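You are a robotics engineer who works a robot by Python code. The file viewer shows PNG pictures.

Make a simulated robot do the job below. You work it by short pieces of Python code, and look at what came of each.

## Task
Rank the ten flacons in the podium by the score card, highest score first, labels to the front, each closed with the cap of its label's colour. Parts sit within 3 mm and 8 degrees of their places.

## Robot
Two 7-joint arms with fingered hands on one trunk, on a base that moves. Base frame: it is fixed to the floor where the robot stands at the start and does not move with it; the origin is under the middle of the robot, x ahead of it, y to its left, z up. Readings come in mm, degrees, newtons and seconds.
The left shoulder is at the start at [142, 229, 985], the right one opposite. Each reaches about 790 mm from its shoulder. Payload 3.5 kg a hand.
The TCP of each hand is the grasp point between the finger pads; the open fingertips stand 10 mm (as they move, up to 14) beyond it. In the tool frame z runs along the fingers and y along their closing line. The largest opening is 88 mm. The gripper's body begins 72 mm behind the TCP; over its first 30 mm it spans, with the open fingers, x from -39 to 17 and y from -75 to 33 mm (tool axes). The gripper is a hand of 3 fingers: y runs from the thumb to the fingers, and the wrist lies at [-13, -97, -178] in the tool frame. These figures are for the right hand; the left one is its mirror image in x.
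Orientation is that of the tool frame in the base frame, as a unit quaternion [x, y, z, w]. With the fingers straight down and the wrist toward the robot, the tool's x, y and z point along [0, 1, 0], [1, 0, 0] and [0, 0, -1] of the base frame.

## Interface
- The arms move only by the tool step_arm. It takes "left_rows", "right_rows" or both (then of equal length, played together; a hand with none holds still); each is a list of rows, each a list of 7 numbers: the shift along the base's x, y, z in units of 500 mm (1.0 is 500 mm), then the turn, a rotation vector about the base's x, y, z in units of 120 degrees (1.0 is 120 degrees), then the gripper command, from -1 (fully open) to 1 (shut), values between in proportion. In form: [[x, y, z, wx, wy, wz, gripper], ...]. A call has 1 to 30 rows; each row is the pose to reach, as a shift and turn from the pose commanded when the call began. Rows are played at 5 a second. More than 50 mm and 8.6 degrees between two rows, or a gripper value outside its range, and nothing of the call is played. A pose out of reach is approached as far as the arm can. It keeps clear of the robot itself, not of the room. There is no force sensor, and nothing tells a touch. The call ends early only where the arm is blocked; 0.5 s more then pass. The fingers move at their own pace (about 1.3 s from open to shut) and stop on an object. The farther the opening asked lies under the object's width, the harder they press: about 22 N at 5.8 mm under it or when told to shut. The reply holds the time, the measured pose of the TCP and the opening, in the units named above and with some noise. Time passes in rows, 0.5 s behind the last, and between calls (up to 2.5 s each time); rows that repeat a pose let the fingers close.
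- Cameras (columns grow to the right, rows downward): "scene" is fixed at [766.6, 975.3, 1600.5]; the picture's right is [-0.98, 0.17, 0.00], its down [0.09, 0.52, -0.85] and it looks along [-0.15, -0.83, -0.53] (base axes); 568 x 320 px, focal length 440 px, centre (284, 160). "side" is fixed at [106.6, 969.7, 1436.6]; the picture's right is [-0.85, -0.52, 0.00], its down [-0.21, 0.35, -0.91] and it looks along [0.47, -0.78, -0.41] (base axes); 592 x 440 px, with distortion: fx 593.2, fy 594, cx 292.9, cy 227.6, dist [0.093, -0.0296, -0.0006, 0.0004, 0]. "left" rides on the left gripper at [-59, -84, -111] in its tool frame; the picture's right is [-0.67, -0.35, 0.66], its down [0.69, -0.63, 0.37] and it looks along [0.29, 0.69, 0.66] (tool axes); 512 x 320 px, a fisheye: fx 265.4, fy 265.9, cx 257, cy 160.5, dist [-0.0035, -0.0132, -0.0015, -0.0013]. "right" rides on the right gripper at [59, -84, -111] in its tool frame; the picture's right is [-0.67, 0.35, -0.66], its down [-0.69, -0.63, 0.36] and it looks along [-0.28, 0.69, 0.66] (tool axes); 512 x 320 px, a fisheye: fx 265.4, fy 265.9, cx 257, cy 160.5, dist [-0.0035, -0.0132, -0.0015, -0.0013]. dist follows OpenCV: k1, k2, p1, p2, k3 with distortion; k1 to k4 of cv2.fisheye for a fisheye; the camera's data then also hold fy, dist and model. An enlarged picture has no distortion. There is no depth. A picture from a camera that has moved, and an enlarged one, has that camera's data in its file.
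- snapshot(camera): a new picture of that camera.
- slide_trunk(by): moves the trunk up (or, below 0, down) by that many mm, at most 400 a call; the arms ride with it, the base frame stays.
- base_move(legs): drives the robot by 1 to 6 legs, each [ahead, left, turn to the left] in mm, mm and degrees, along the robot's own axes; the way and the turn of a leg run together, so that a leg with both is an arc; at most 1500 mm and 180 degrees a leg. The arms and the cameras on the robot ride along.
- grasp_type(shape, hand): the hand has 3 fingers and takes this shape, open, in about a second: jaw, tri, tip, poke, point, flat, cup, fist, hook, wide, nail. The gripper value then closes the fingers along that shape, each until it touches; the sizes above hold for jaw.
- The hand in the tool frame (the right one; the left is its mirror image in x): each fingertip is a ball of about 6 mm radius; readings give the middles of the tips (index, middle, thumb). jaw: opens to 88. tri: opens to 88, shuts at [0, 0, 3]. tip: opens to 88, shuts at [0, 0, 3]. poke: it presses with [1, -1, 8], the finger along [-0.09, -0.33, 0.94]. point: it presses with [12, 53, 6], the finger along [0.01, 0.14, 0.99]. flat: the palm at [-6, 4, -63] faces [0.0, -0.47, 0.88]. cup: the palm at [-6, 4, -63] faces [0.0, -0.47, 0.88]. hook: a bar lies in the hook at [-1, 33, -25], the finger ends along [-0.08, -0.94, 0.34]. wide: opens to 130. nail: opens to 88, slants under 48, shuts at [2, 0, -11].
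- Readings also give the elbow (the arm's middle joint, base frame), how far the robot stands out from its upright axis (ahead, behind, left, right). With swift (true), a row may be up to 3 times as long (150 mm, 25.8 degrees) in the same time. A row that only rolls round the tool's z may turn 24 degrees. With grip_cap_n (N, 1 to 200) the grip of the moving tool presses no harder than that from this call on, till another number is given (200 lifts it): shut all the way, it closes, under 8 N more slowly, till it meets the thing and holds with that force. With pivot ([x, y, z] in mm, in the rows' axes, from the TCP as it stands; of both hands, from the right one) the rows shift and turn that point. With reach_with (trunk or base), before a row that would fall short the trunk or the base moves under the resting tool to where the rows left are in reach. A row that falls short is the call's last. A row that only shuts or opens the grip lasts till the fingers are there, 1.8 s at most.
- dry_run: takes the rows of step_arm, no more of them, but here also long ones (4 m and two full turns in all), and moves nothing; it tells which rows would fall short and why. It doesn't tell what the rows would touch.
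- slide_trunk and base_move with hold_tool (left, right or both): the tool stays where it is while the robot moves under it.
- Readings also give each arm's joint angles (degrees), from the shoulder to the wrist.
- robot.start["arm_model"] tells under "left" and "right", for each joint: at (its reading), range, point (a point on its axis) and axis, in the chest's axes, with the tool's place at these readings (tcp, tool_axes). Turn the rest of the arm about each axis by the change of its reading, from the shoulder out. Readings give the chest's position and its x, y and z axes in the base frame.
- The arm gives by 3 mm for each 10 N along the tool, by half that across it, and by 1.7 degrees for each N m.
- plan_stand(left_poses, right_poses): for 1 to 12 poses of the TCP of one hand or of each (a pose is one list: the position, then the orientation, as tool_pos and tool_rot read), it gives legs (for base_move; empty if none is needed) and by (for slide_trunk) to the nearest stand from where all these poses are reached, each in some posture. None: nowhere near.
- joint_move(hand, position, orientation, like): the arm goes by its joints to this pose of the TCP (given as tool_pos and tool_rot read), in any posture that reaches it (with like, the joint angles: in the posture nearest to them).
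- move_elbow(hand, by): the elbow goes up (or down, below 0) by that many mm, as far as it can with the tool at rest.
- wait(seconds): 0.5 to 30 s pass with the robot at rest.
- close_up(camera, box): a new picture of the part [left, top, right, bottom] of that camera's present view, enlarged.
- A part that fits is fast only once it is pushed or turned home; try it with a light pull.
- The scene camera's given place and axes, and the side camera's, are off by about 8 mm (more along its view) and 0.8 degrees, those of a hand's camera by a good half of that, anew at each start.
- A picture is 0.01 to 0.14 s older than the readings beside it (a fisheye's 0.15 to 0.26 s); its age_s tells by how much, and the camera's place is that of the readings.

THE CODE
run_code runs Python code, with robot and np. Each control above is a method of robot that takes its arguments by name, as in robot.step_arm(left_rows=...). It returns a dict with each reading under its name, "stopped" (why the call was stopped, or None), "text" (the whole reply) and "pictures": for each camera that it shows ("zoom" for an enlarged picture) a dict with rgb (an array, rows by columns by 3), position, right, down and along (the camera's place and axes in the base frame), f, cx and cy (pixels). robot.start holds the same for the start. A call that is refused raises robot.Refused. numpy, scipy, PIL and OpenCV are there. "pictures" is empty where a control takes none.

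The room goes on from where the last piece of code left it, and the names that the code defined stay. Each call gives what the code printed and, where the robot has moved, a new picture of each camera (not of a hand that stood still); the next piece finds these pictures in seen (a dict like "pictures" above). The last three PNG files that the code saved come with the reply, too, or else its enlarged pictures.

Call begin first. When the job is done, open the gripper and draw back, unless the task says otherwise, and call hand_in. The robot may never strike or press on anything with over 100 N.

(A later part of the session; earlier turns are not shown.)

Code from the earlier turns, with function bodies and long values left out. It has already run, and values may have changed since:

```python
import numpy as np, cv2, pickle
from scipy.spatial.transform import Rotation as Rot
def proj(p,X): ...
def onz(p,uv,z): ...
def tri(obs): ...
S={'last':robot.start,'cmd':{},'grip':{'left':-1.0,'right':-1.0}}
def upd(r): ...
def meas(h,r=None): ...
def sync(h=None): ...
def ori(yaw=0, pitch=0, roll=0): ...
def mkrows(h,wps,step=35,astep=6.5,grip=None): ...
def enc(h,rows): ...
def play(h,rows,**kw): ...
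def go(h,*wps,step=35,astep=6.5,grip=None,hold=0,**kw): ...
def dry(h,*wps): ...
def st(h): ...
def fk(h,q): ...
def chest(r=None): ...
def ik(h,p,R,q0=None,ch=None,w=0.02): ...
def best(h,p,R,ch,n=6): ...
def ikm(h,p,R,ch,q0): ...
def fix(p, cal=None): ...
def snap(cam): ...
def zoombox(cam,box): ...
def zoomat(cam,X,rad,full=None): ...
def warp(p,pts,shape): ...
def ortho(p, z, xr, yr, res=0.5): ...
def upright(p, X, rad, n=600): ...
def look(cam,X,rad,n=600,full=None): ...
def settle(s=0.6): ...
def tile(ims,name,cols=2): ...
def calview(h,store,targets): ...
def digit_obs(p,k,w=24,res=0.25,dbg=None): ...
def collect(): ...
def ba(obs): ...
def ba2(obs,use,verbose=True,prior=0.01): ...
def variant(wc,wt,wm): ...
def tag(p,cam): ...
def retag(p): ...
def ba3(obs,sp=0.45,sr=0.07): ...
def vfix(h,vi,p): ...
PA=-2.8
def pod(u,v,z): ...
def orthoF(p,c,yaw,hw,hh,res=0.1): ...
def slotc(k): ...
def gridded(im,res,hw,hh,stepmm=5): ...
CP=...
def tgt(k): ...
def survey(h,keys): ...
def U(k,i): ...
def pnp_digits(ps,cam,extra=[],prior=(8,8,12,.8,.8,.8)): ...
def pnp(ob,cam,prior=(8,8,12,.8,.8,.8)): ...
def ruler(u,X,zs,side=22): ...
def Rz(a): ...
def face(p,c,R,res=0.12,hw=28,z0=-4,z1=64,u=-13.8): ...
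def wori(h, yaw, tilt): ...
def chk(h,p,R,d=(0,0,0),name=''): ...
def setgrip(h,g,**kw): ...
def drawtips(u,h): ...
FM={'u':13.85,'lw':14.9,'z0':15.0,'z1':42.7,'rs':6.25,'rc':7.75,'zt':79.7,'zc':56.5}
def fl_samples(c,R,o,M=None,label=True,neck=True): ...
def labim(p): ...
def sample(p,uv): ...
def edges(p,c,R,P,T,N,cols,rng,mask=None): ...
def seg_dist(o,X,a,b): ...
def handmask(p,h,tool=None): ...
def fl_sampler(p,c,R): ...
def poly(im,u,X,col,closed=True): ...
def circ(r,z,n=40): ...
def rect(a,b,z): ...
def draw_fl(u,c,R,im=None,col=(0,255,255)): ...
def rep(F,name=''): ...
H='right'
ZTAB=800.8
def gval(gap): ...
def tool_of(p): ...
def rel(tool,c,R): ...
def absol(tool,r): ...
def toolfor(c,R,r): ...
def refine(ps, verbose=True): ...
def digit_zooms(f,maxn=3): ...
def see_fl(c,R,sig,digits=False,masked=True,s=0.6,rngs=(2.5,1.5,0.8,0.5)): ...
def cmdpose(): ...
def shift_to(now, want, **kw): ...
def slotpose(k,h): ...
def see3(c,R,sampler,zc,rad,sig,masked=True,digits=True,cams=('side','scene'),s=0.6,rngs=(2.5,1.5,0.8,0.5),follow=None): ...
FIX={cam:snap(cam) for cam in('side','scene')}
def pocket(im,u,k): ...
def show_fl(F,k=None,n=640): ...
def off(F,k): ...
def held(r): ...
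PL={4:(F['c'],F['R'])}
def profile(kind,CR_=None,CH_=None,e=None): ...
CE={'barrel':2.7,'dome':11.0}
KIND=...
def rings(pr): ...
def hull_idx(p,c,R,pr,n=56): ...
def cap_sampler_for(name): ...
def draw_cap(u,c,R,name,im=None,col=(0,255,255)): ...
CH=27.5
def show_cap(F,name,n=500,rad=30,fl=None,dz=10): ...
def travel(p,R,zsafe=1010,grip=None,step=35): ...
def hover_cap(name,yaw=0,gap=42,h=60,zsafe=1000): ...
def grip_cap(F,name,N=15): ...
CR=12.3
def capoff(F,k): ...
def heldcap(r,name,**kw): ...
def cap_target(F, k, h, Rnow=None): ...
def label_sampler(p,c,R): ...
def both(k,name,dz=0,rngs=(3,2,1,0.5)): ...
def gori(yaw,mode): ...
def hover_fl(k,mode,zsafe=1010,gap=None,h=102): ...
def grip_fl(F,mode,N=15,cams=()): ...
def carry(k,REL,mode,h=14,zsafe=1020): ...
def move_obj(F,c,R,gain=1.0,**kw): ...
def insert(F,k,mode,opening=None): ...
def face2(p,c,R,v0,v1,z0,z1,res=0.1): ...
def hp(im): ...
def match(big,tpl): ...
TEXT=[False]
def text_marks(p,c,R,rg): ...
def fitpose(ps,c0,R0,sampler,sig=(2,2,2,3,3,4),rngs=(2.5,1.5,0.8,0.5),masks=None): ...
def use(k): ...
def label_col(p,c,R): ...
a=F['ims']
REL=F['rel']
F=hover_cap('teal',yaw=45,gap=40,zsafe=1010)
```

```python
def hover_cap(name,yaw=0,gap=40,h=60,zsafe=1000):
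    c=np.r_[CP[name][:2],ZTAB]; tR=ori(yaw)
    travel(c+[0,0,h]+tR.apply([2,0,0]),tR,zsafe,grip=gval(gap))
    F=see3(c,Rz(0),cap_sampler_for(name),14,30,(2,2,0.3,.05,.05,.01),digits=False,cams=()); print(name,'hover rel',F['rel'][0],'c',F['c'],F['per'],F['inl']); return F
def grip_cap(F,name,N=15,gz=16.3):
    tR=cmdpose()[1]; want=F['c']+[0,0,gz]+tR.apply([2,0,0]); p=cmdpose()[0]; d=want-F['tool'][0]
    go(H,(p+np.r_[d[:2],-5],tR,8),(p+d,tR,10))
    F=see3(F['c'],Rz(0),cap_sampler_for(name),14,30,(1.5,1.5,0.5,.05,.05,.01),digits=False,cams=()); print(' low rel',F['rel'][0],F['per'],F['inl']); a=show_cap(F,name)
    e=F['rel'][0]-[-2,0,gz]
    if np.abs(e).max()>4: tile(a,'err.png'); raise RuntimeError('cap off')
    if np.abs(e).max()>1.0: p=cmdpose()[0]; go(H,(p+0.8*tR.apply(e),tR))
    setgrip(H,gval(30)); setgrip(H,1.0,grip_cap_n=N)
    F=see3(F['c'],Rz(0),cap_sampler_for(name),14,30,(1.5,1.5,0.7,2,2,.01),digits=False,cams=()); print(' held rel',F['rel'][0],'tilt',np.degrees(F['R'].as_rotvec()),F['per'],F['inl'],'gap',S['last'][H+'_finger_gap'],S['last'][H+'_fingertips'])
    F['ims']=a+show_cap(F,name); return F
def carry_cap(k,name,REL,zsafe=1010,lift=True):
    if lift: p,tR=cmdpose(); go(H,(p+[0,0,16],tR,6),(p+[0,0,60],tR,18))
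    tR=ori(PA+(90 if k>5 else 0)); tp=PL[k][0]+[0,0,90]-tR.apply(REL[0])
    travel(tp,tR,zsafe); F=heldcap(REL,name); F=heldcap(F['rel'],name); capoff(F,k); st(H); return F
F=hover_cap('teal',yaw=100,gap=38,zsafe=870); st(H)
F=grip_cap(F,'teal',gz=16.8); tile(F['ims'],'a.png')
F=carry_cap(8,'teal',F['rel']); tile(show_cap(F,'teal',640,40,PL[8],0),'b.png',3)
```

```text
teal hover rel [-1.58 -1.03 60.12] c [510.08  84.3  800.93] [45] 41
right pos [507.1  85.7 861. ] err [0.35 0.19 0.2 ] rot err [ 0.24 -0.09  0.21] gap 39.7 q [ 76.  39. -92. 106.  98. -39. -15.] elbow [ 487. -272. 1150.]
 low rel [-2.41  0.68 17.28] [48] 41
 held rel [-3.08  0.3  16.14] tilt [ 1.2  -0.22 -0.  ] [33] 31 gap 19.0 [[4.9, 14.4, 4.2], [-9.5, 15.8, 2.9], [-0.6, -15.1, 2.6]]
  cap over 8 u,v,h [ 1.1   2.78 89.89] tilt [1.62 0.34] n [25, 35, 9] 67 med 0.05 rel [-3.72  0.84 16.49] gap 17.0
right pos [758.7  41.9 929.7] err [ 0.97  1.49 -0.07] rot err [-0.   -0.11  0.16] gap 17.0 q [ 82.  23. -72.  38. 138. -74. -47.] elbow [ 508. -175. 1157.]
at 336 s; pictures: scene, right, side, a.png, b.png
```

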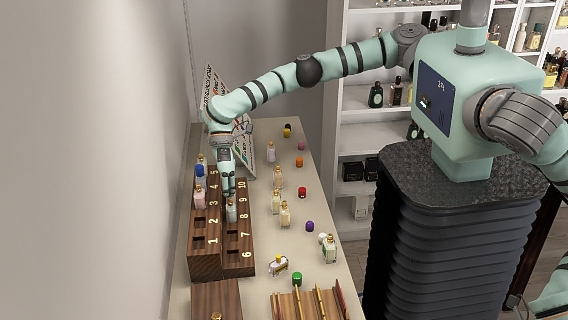

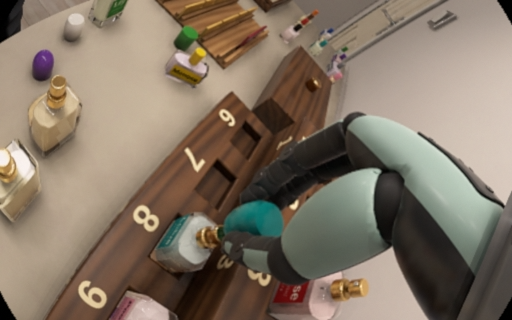

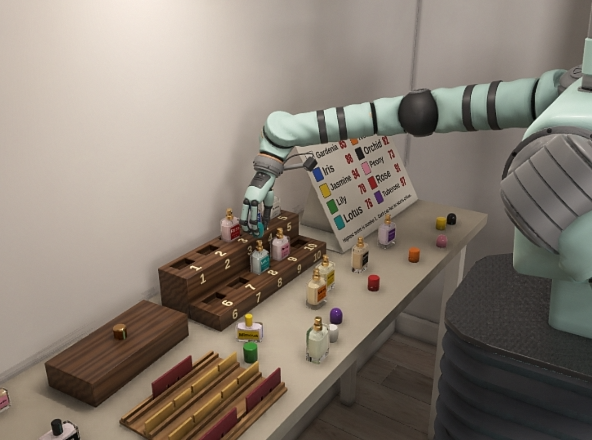

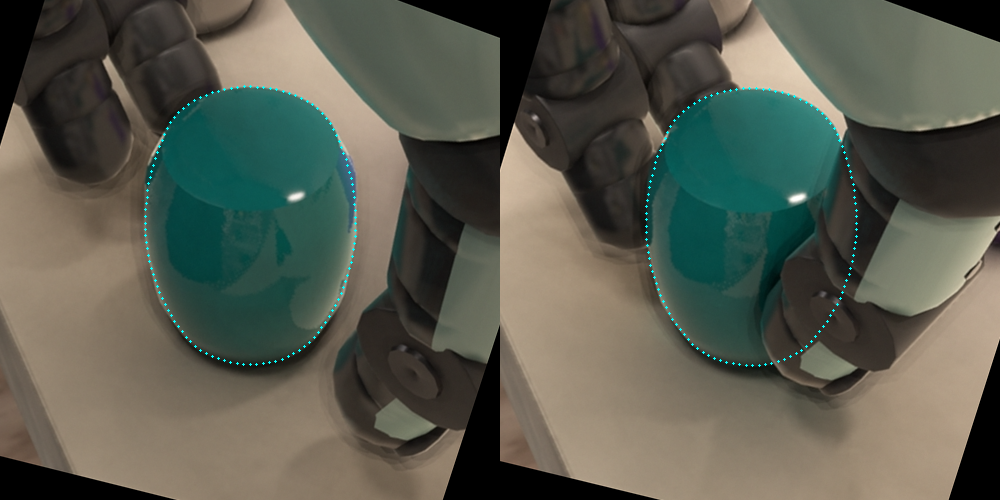

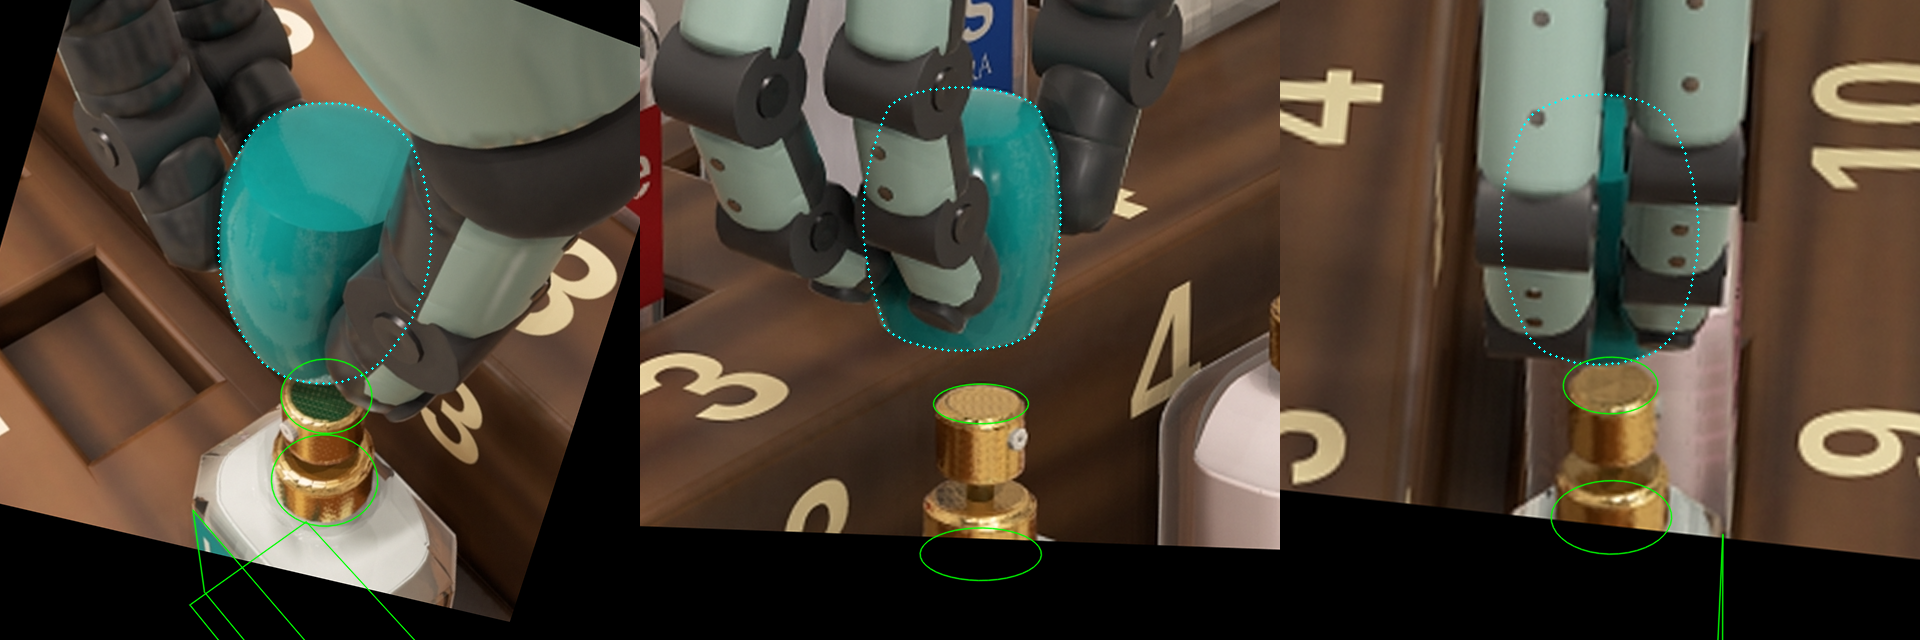

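```python
def cap_sampler_for(name):
    def smp(p,c,R):
        pr=profile(KIND[name]); Q=rings(pr); i,j,w=hull_idx(p,c,R,pr); P=Q[i]*(1-w[:,None])+Q[j]*w[:,None]
        T=Q[j]-Q[i]; T/=np.linalg.norm(T,axis=1,keepdims=True); N=P-[0,0,CH/2]; N/=np.linalg.norm(N,axis=1,keepdims=True)
        if KIND[name]=='barrel':
            oc=R.inv().apply(np.array(p['position'])-c); t=np.arctan2(oc[1],oc[0])+np.linspace(-1.3,1.3,14); e=np.c_[np.cos(t),np.sin(t),0*t]
            P=np.r_[P,e*(CR-CE['barrel'])+[0,0,CH]]; T=np.r_[T,np.c_[-e[:,1],e[:,0],0*t]]; N=np.r_[N,e]
        return P,T,N,[None]*len(P),np.ones(len(P))
    return smp
def fail(F,name,k,msg): tile(show_cap(F,name,640,40,PL[k],0),'err.png',3); raise RuntimeError(msg)
def put_cap(F,k,name,fl,tiltgain=0.7):
    use(fl)
    def step_to(F,h,g):
        c,R=cap_target(F,k,h); want=toolfor(c,R,F['rel']); now=F['tool']; p,Rc=cmdpose()
        dR=Rot.from_rotvec((want[1]*now[1].inv()).as_rotvec()*tiltgain*g)
        # turn about the cap's foot, then shift
        d=c-F['c']; d[:2]*=g; arm=now[0]-F['c']
        go(H,(p+d+dR.apply(arm)-arm,dR*Rc),step=3); return heldcap(F['rel'],name)
    for it in range(6):
        F=step_to(F,82,1.0 if it==0 else 0.75); d,t=capoff(F,k)
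        if F['inl']<35: fail(F,name,k,'poor fit')
        if np.hypot(*d[:2])<0.9 and np.abs(t).max()<1.8: break
    else: fail(F,name,k,'not aligned')
    ims=show_cap(F,name,640,40,PL[k],0)
    for h in (69,61):
        e=PL[k][1].apply([d[0],d[1],0]); p,tR=cmdpose(); go(H,(p-0.6*e+[0,0,h-d[2]],tR),step=3); F=heldcap(F['rel'],name); d,t=capoff(F,k)
        if d[2]>h+2.5 or np.abs(t).max()>5: fail(F,name,k,'cap caught')
    e=PL[k][1].apply([d[0],d[1],0]); p,tR=cmdpose(); go(H,(p-0.5*e+[0,0,52.3-d[2]],tR),step=1.5,hold=2); F=heldcap(F['rel'],name); d,t=capoff(F,k)
    if d[2]>58.3: fail(F,name,k,'cap high')
    p,tR=cmdpose(); go(H,(p+[0,0,8.5],tR),step=2); print('pull:'); G,C,d,im2=both(k,name,2)
    lifted=G['c'][2]-PL[k][0][2]
    if lifted<1.2 or d[2]>58.3: tile(ims+im2,'err.png',3); raise RuntimeError('cap does not hold, lifted %.1f'%lifted)
    p,tR=cmdpose(); go(H,(p+[0,0,-lifted-1.2],tR),step=2); setgrip(H,gval(37)); p,tR=cmdpose(); go(H,(p+[0,0,20],tR,7),(p+[0,0,50],tR,15))
    print('done:'); G,C,d,im3=both(k,name); PL[k]=(G['c'],G['R']); tile(ims+im3,'b.png',3)
F=heldcap(F['rel'],'teal'); capoff(F,8)
put_cap(F,8,'teal','lot')
```

```text
cap over 8 u,v,h [ 1.4   2.65 90.06] tilt [ 2.06 -0.47] n [27, 36, 9] 70 med 0.05 rel [-4.04  0.68 16.34] gap 17.5
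  cap over 8 u,v,h [-0.74 -0.11 81.98] tilt [1.09 0.23] n [27, 35, 7] 65 med 0.06 rel [-4.14  0.78 16.32] gap 17.5
  cap over 8 u,v,h [ 0.02 -1.08 68.99] tilt [ 1.01 -0.07] n [25, 35, 7] 63 med 0.05 rel [-4.04  0.65 16.35] gap 17.5
  cap over 8 u,v,h [ 0.5  -0.16 64.25] tilt [ 3.91 -0.91] n [24, 34, 3] 59 med 0.06 rel [-5.42  0.7  15.06] gap 17.6
Traceback (most recent call last):
  File "code58", line 37, in <module>
    put_cap(F,8,'teal','lot')
    ~~~~~~~^^^^^^^^^^^^^^^^^^
  File "code58", line 28, in put_cap
    if d[2]>h+2.5 or np.abs(t).max()>5: fail(F,name,k,'cap caught')
                                        ~~~~^^^^^^^^^^^^^^^^^^^^^^^
  File "code58", line 11, in fail
    def fail(F,name,k,msg): tile(show_cap(F,name,640,40,PL[k],0),'err.png',3); raise RuntimeError(msg)
                                                                               ^^^^^^^^^^^^^^^^^^^^^^^
RuntimeError: cap caught
at 342 s; pictures: scene, right, side, err.png
```

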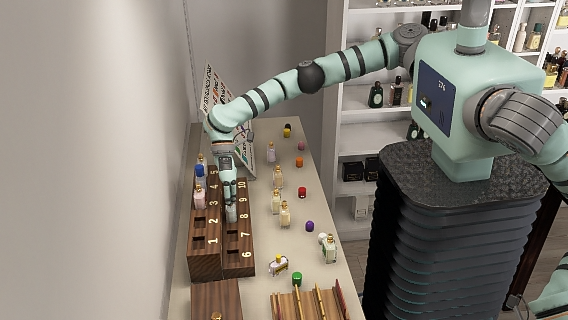

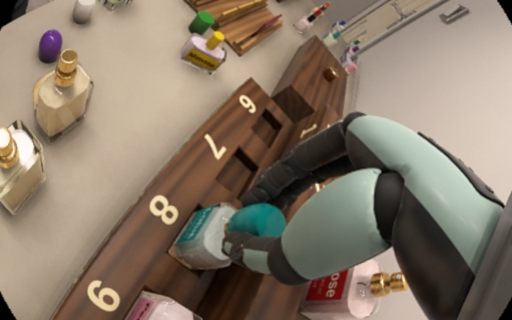

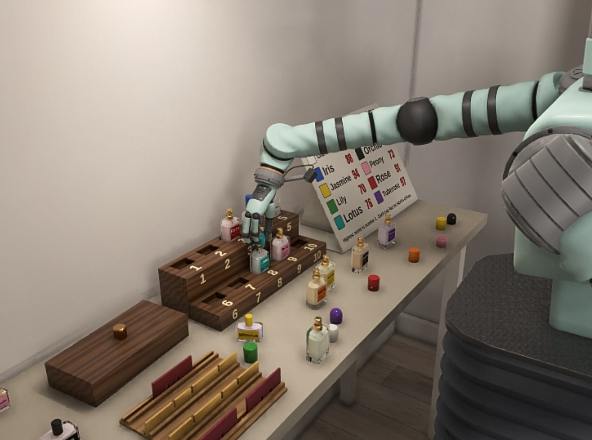

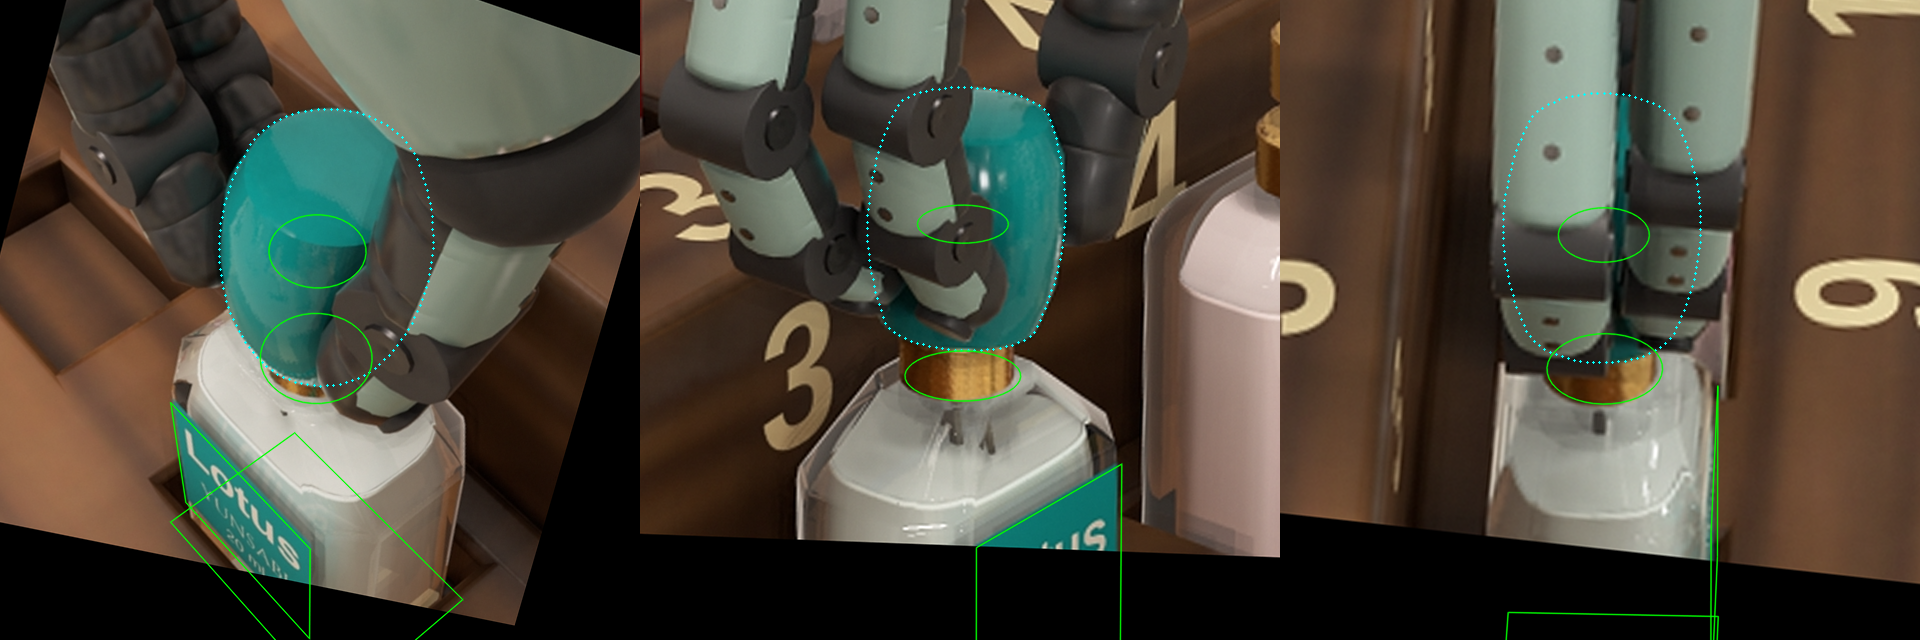

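```python
def collar_sampler(p,c,R):
    P,T,N,cols,wt=fl_sampler(p,c,R); keep=P[:,2]<FM['zc']+4.5
    return P[keep],T[keep],N[keep],[k for k,m in zip(cols,keep) if m],wt[keep]
def capneck(r,name,k,update=True):
    settle(0.6); c,R=absol(meas(H),r); f=snap(H); X=(c+[0,0,14]+PL[k][0]+[0,0,40])/2; rad=max(45,(c[2]+28-PL[k][0][2]-10)/2+4)
    z=zoomat(H,X,rad,f); ps=refine([f,z]+digit_zooms(f,2),verbose=False); z=ps[1]; tool=tool_of(z); c,R=absol(tool,r)
    zs=[z]+[zoomat(cam,X,rad*1.1,FIX[cam]) for cam in('side','scene')]; hm=[handmask(q,H,tool) for q in zs]
    F=fitpose(zs,c,R,cap_sampler_for(name),sig=(1.2,1.2,1.2,2.5,2.5,.01),masks=hm)
    F['tool']=tool; F['rel']=rel(tool,F['c'],F['R']); F['zs']=zs; F['per']=[len(d[1]) for d in F['D']]
    a,b=F['c']+F['R'].apply([0,0,4]),F['c']+F['R'].apply([0,0,22])
    ms=[(lambda X,m=m,q=q: m(X) or seg_dist(np.array(q['position']),X,a,b)<12.0) for m,q in zip(hm,zs)]
    yaw=PL[k][1].as_euler('ZYX',degrees=True)[0]; c0=PL[k][0].copy(); c0[2]=slotc(k)[2]-13.0
    tx=TEXT[0]; G=fitpose(zs,c0,Rz(yaw),(fl_sampler if tx else collar_sampler),sig=(1,1,0.3,.15,.15,1.5),rngs=(1.5,1,0.6),masks=ms)
    if update and G['inl']>40: PL[k]=(G['c'],G['R'])
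    print('   flacon',Rz(PA).inv().apply(G['c']-slotc(k)),[len(d[1]) for d in G['D']],G['inl'],end=''); return F
p,tR=cmdpose(); go(H,(p+[0,0,8],tR),step=2)
print(PL[8][0]); F=capneck(F['rel'],'teal',8); capoff(F,8); print(PL[8][0],S['last']['right_fingertips']); tile(show_cap(F,'teal',640,42,PL[8],-8),'b.png',3)
```

```text
[760.82  40.56 823.63]
   flacon [  0.27   1.39 -12.99] [12, 27, 3] 29  cap over 8 u,v,h [-1.31 -1.11 69.21] tilt [0.01 0.59] n [3, 4, 2] 6 med 0.05 rel [-4.2   0.59 16.06] gap 7.9
[760.82  40.56 823.63] [[5.0, 4.7, 2.3], [-8.8, 9.2, 2.3], [0.2, -4.2, 0.7]]
at 345 s; pictures: scene, right, side, b.png
```

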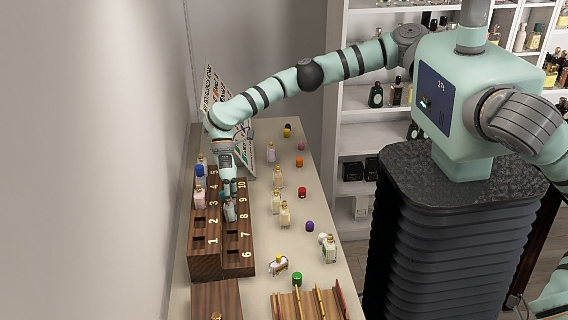

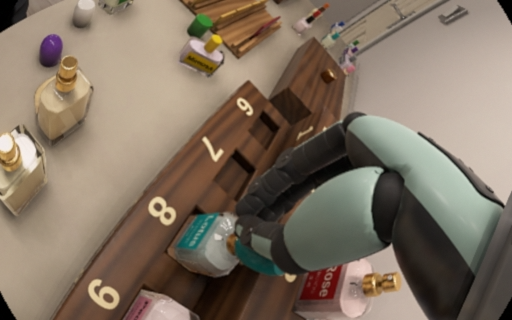

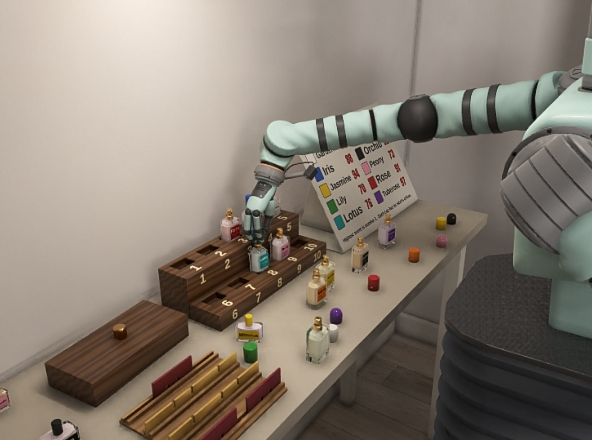

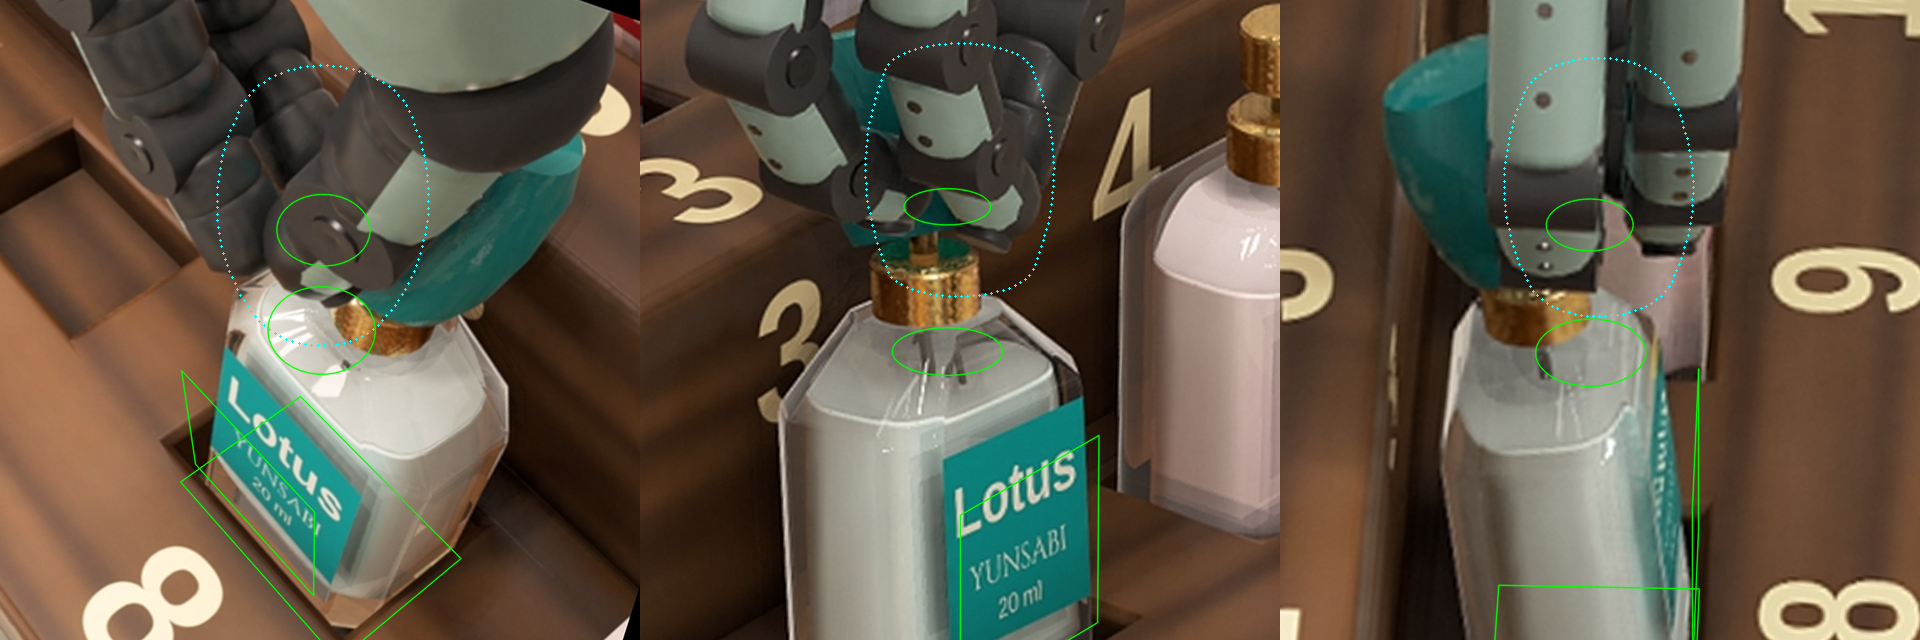

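```python
X=PL[8][0]+[4,0,58]
def views3(X,rad,n=480):
    settle(0.6); return [look(H,X,rad,n),look('side',X,rad,n,FIX['side']),look('scene',X,rad,n,FIX['scene'])]
ims=views3(X,50)
for g in (12,16):
    setgrip(H,gval(g)); ims+=views3(X,50); print(S['last']['right_finger_gap'],S['last']['right_fingertips'])
tile(ims,'a.png',3)
```

```text
12.8 [[5.5, 12.1, 3.2], [-8.7, 11.9, 3.7], [0.2, -12.7, 2.7]]
16.6 [[5.5, 13.2, 3.9], [-8.5, 13.9, 3.0], [0.2, -14.9, 2.3]]
at 348 s; pictures: scene, right, side, a.png
```

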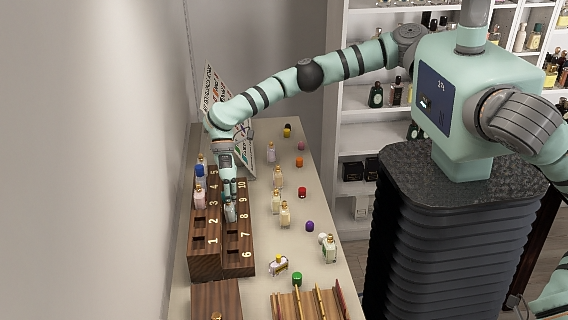

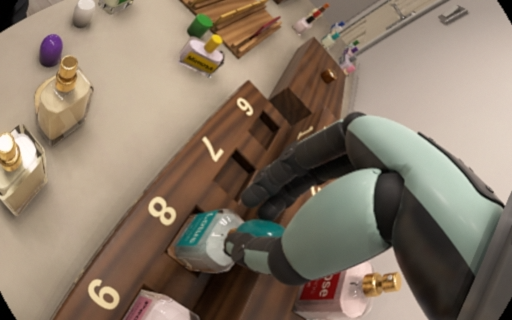

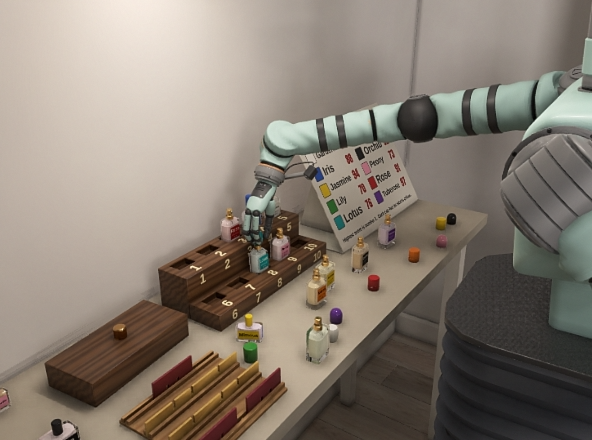

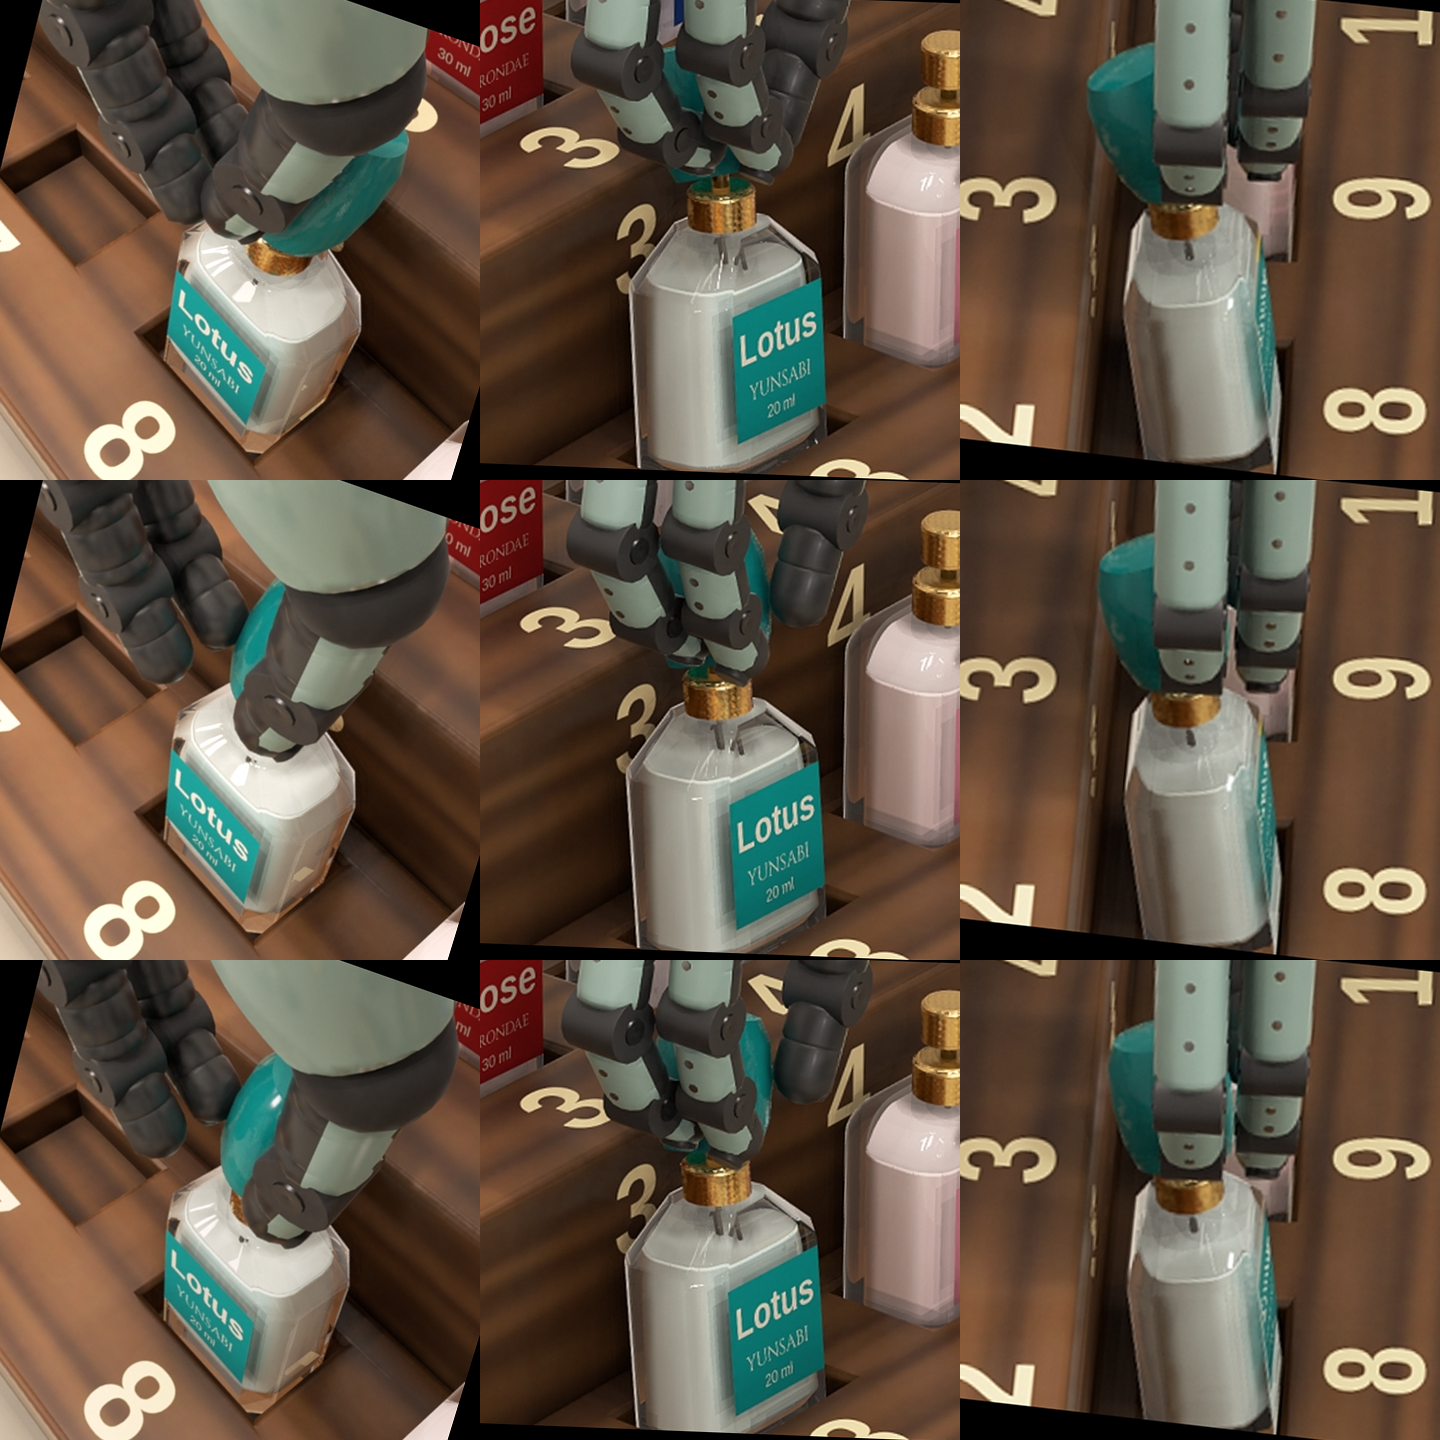

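```python
ims=[]
for g in (21,27,36):
    setgrip(H,gval(g)); ims+=views3(X,50); print(S['last']['right_finger_gap'],S['last']['right_fingertips'])
tile(ims,'a.png',3)
```

```text
21.2 [[5.3, 16.0, 4.3], [-8.8, 17.3, 3.2], [-0.2, -18.3, 2.0]]
26.5 [[5.4, 18.6, 3.9], [-8.5, 19.9, 3.1], [-0.1, -20.1, 2.1]]
35.0 [[5.2, 24.6, 3.9], [-9.3, 23.6, 4.7], [0.5, -25.0, 2.1]]
at 352 s; pictures: scene, right, side, a.png
```

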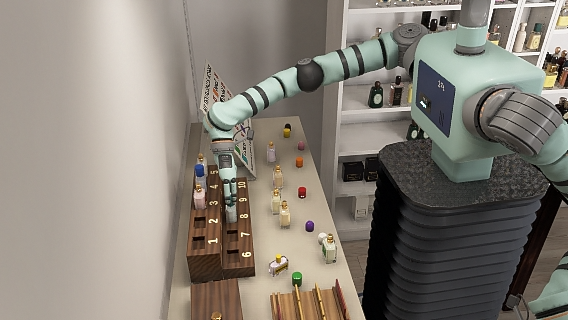

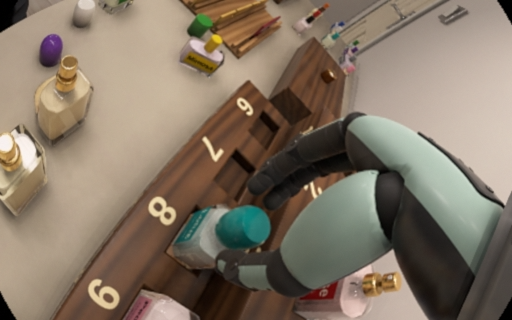

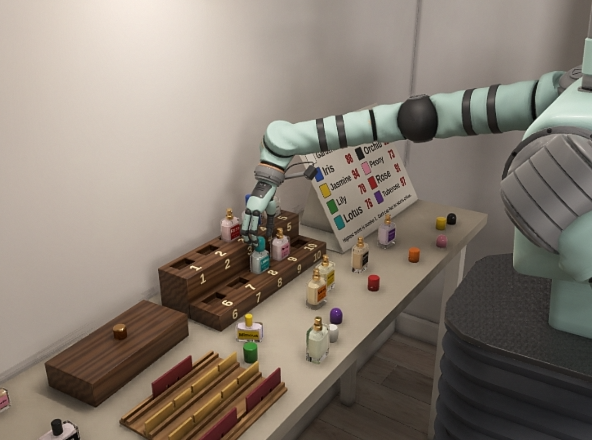

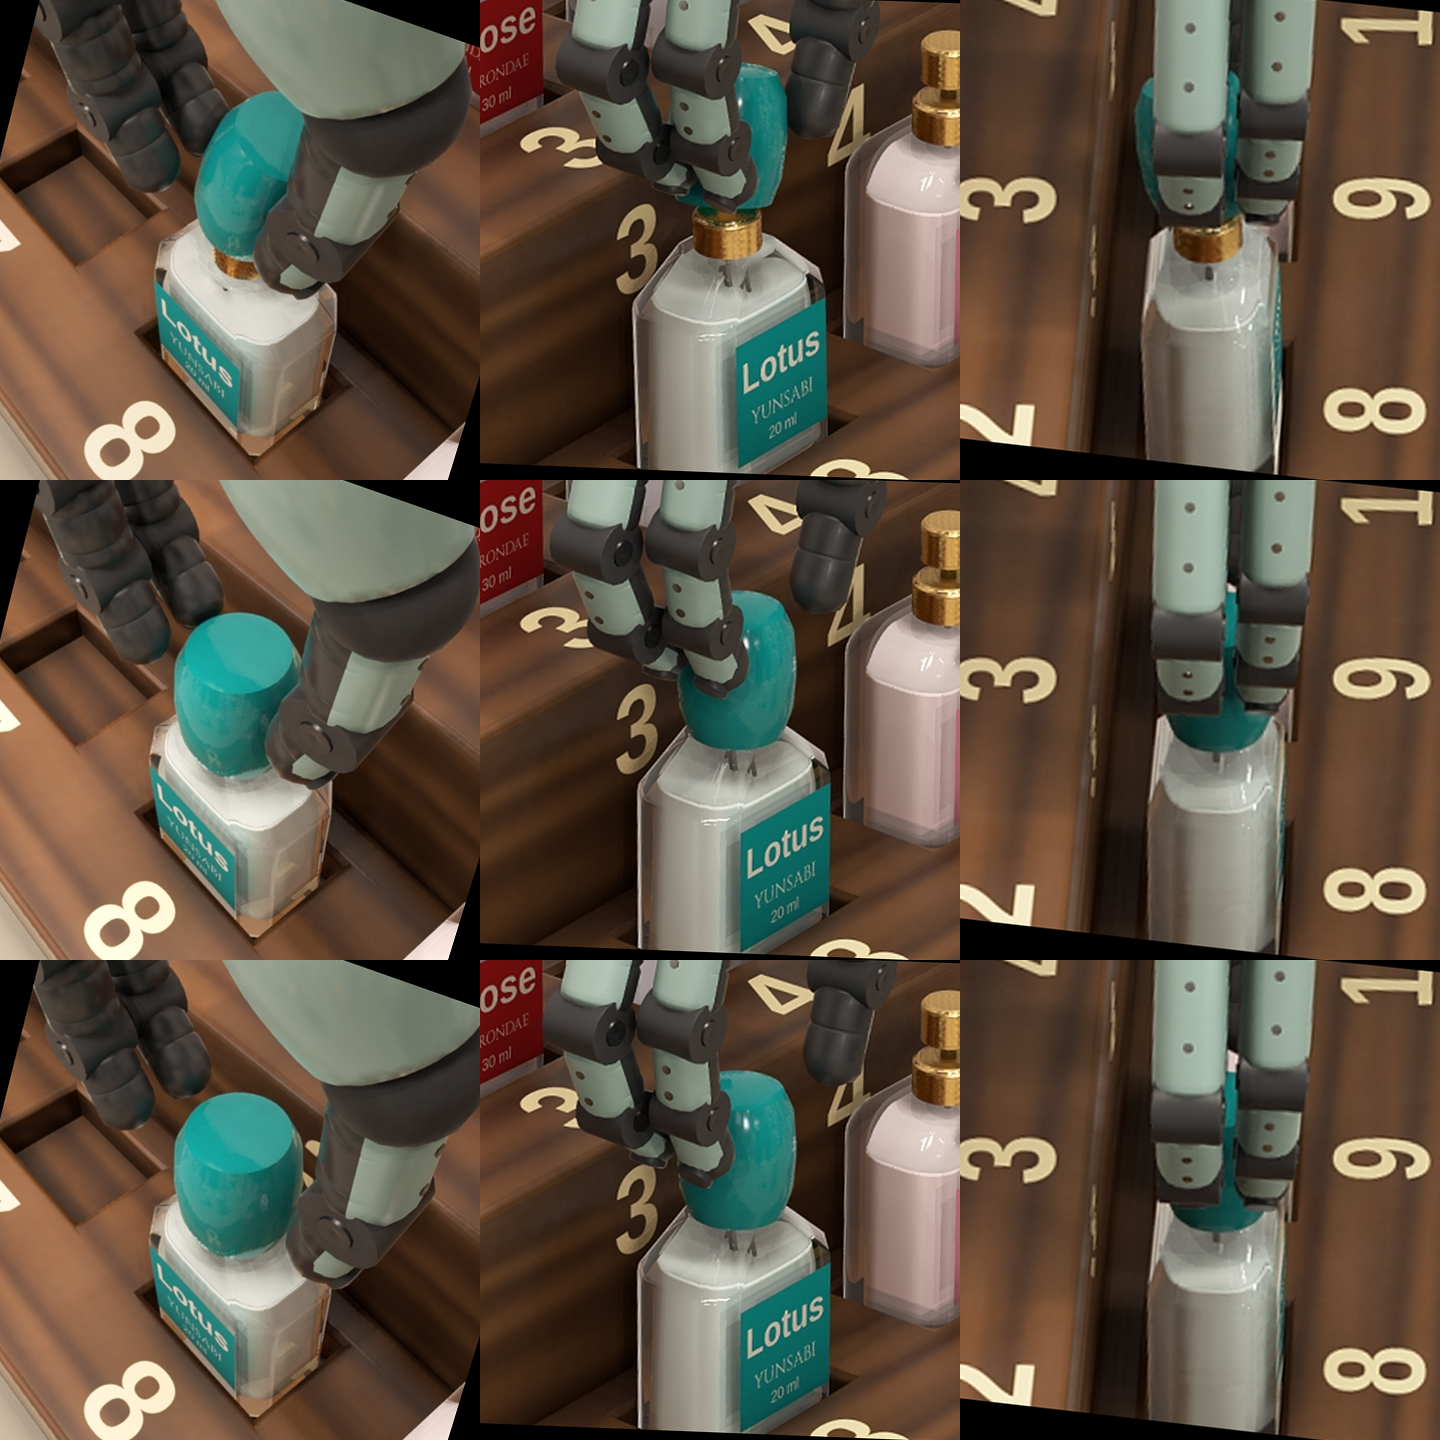

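```python
p,tR=cmdpose(); go(H,(p+[0,0,35],tR,8))
use('lot'); G,C,d,ims=both(8,'teal'); PL[8]=(G['c'],G['R'])
setgrip(H,1.0,grip_cap_n=10); settle(); print(S['last']['right_finger_gap'],S['last']['right_fingertips'])
tips=np.array(S['last']['right_fingertips']); ctr=np.r_[tips[:,:2].mean(0),0]
tR=ori(PA+90); top=C['c']+[0,0,CH]; want=top+[0,0,9+6]-tR.apply(ctr)
p,Rc=cmdpose(); go(H,(p+want-G['tool'][0],tR,8))
tile(ims+views3(top,40,640),'a.png',3); st(H); print(top,want)
```

```text
slot 8 offset u,v,h [  0.09   0.25 -13.29] turn [ 0.05  0.12 -0.69] n [54, 56, 0] 110 med 0.06 rel [ -5.86   4.12 120.05] gap 35.0
  cap on flacon [-0.4  -0.13 56.78] tilt [ 0.32 -0.1   0.  ] 159 145
0.0 [[5.5, 2.0, 3.2], [-9.0, 0.0, 1.9], [-0.5, -4.0, 1.8]]
right pos [760.5  39.2 922.7] err [ 0.11 -1.28 -0.18] rot err [-0.22  0.35  0.28] gap 0.0 q [ 81.  21. -69.  35. 137. -76. -48.] elbow [ 507. -167. 1150.]
[761.15  40.27 907.88] [759.86  41.   922.88]
at 359 s; pictures: scene, right, side, a.png
```

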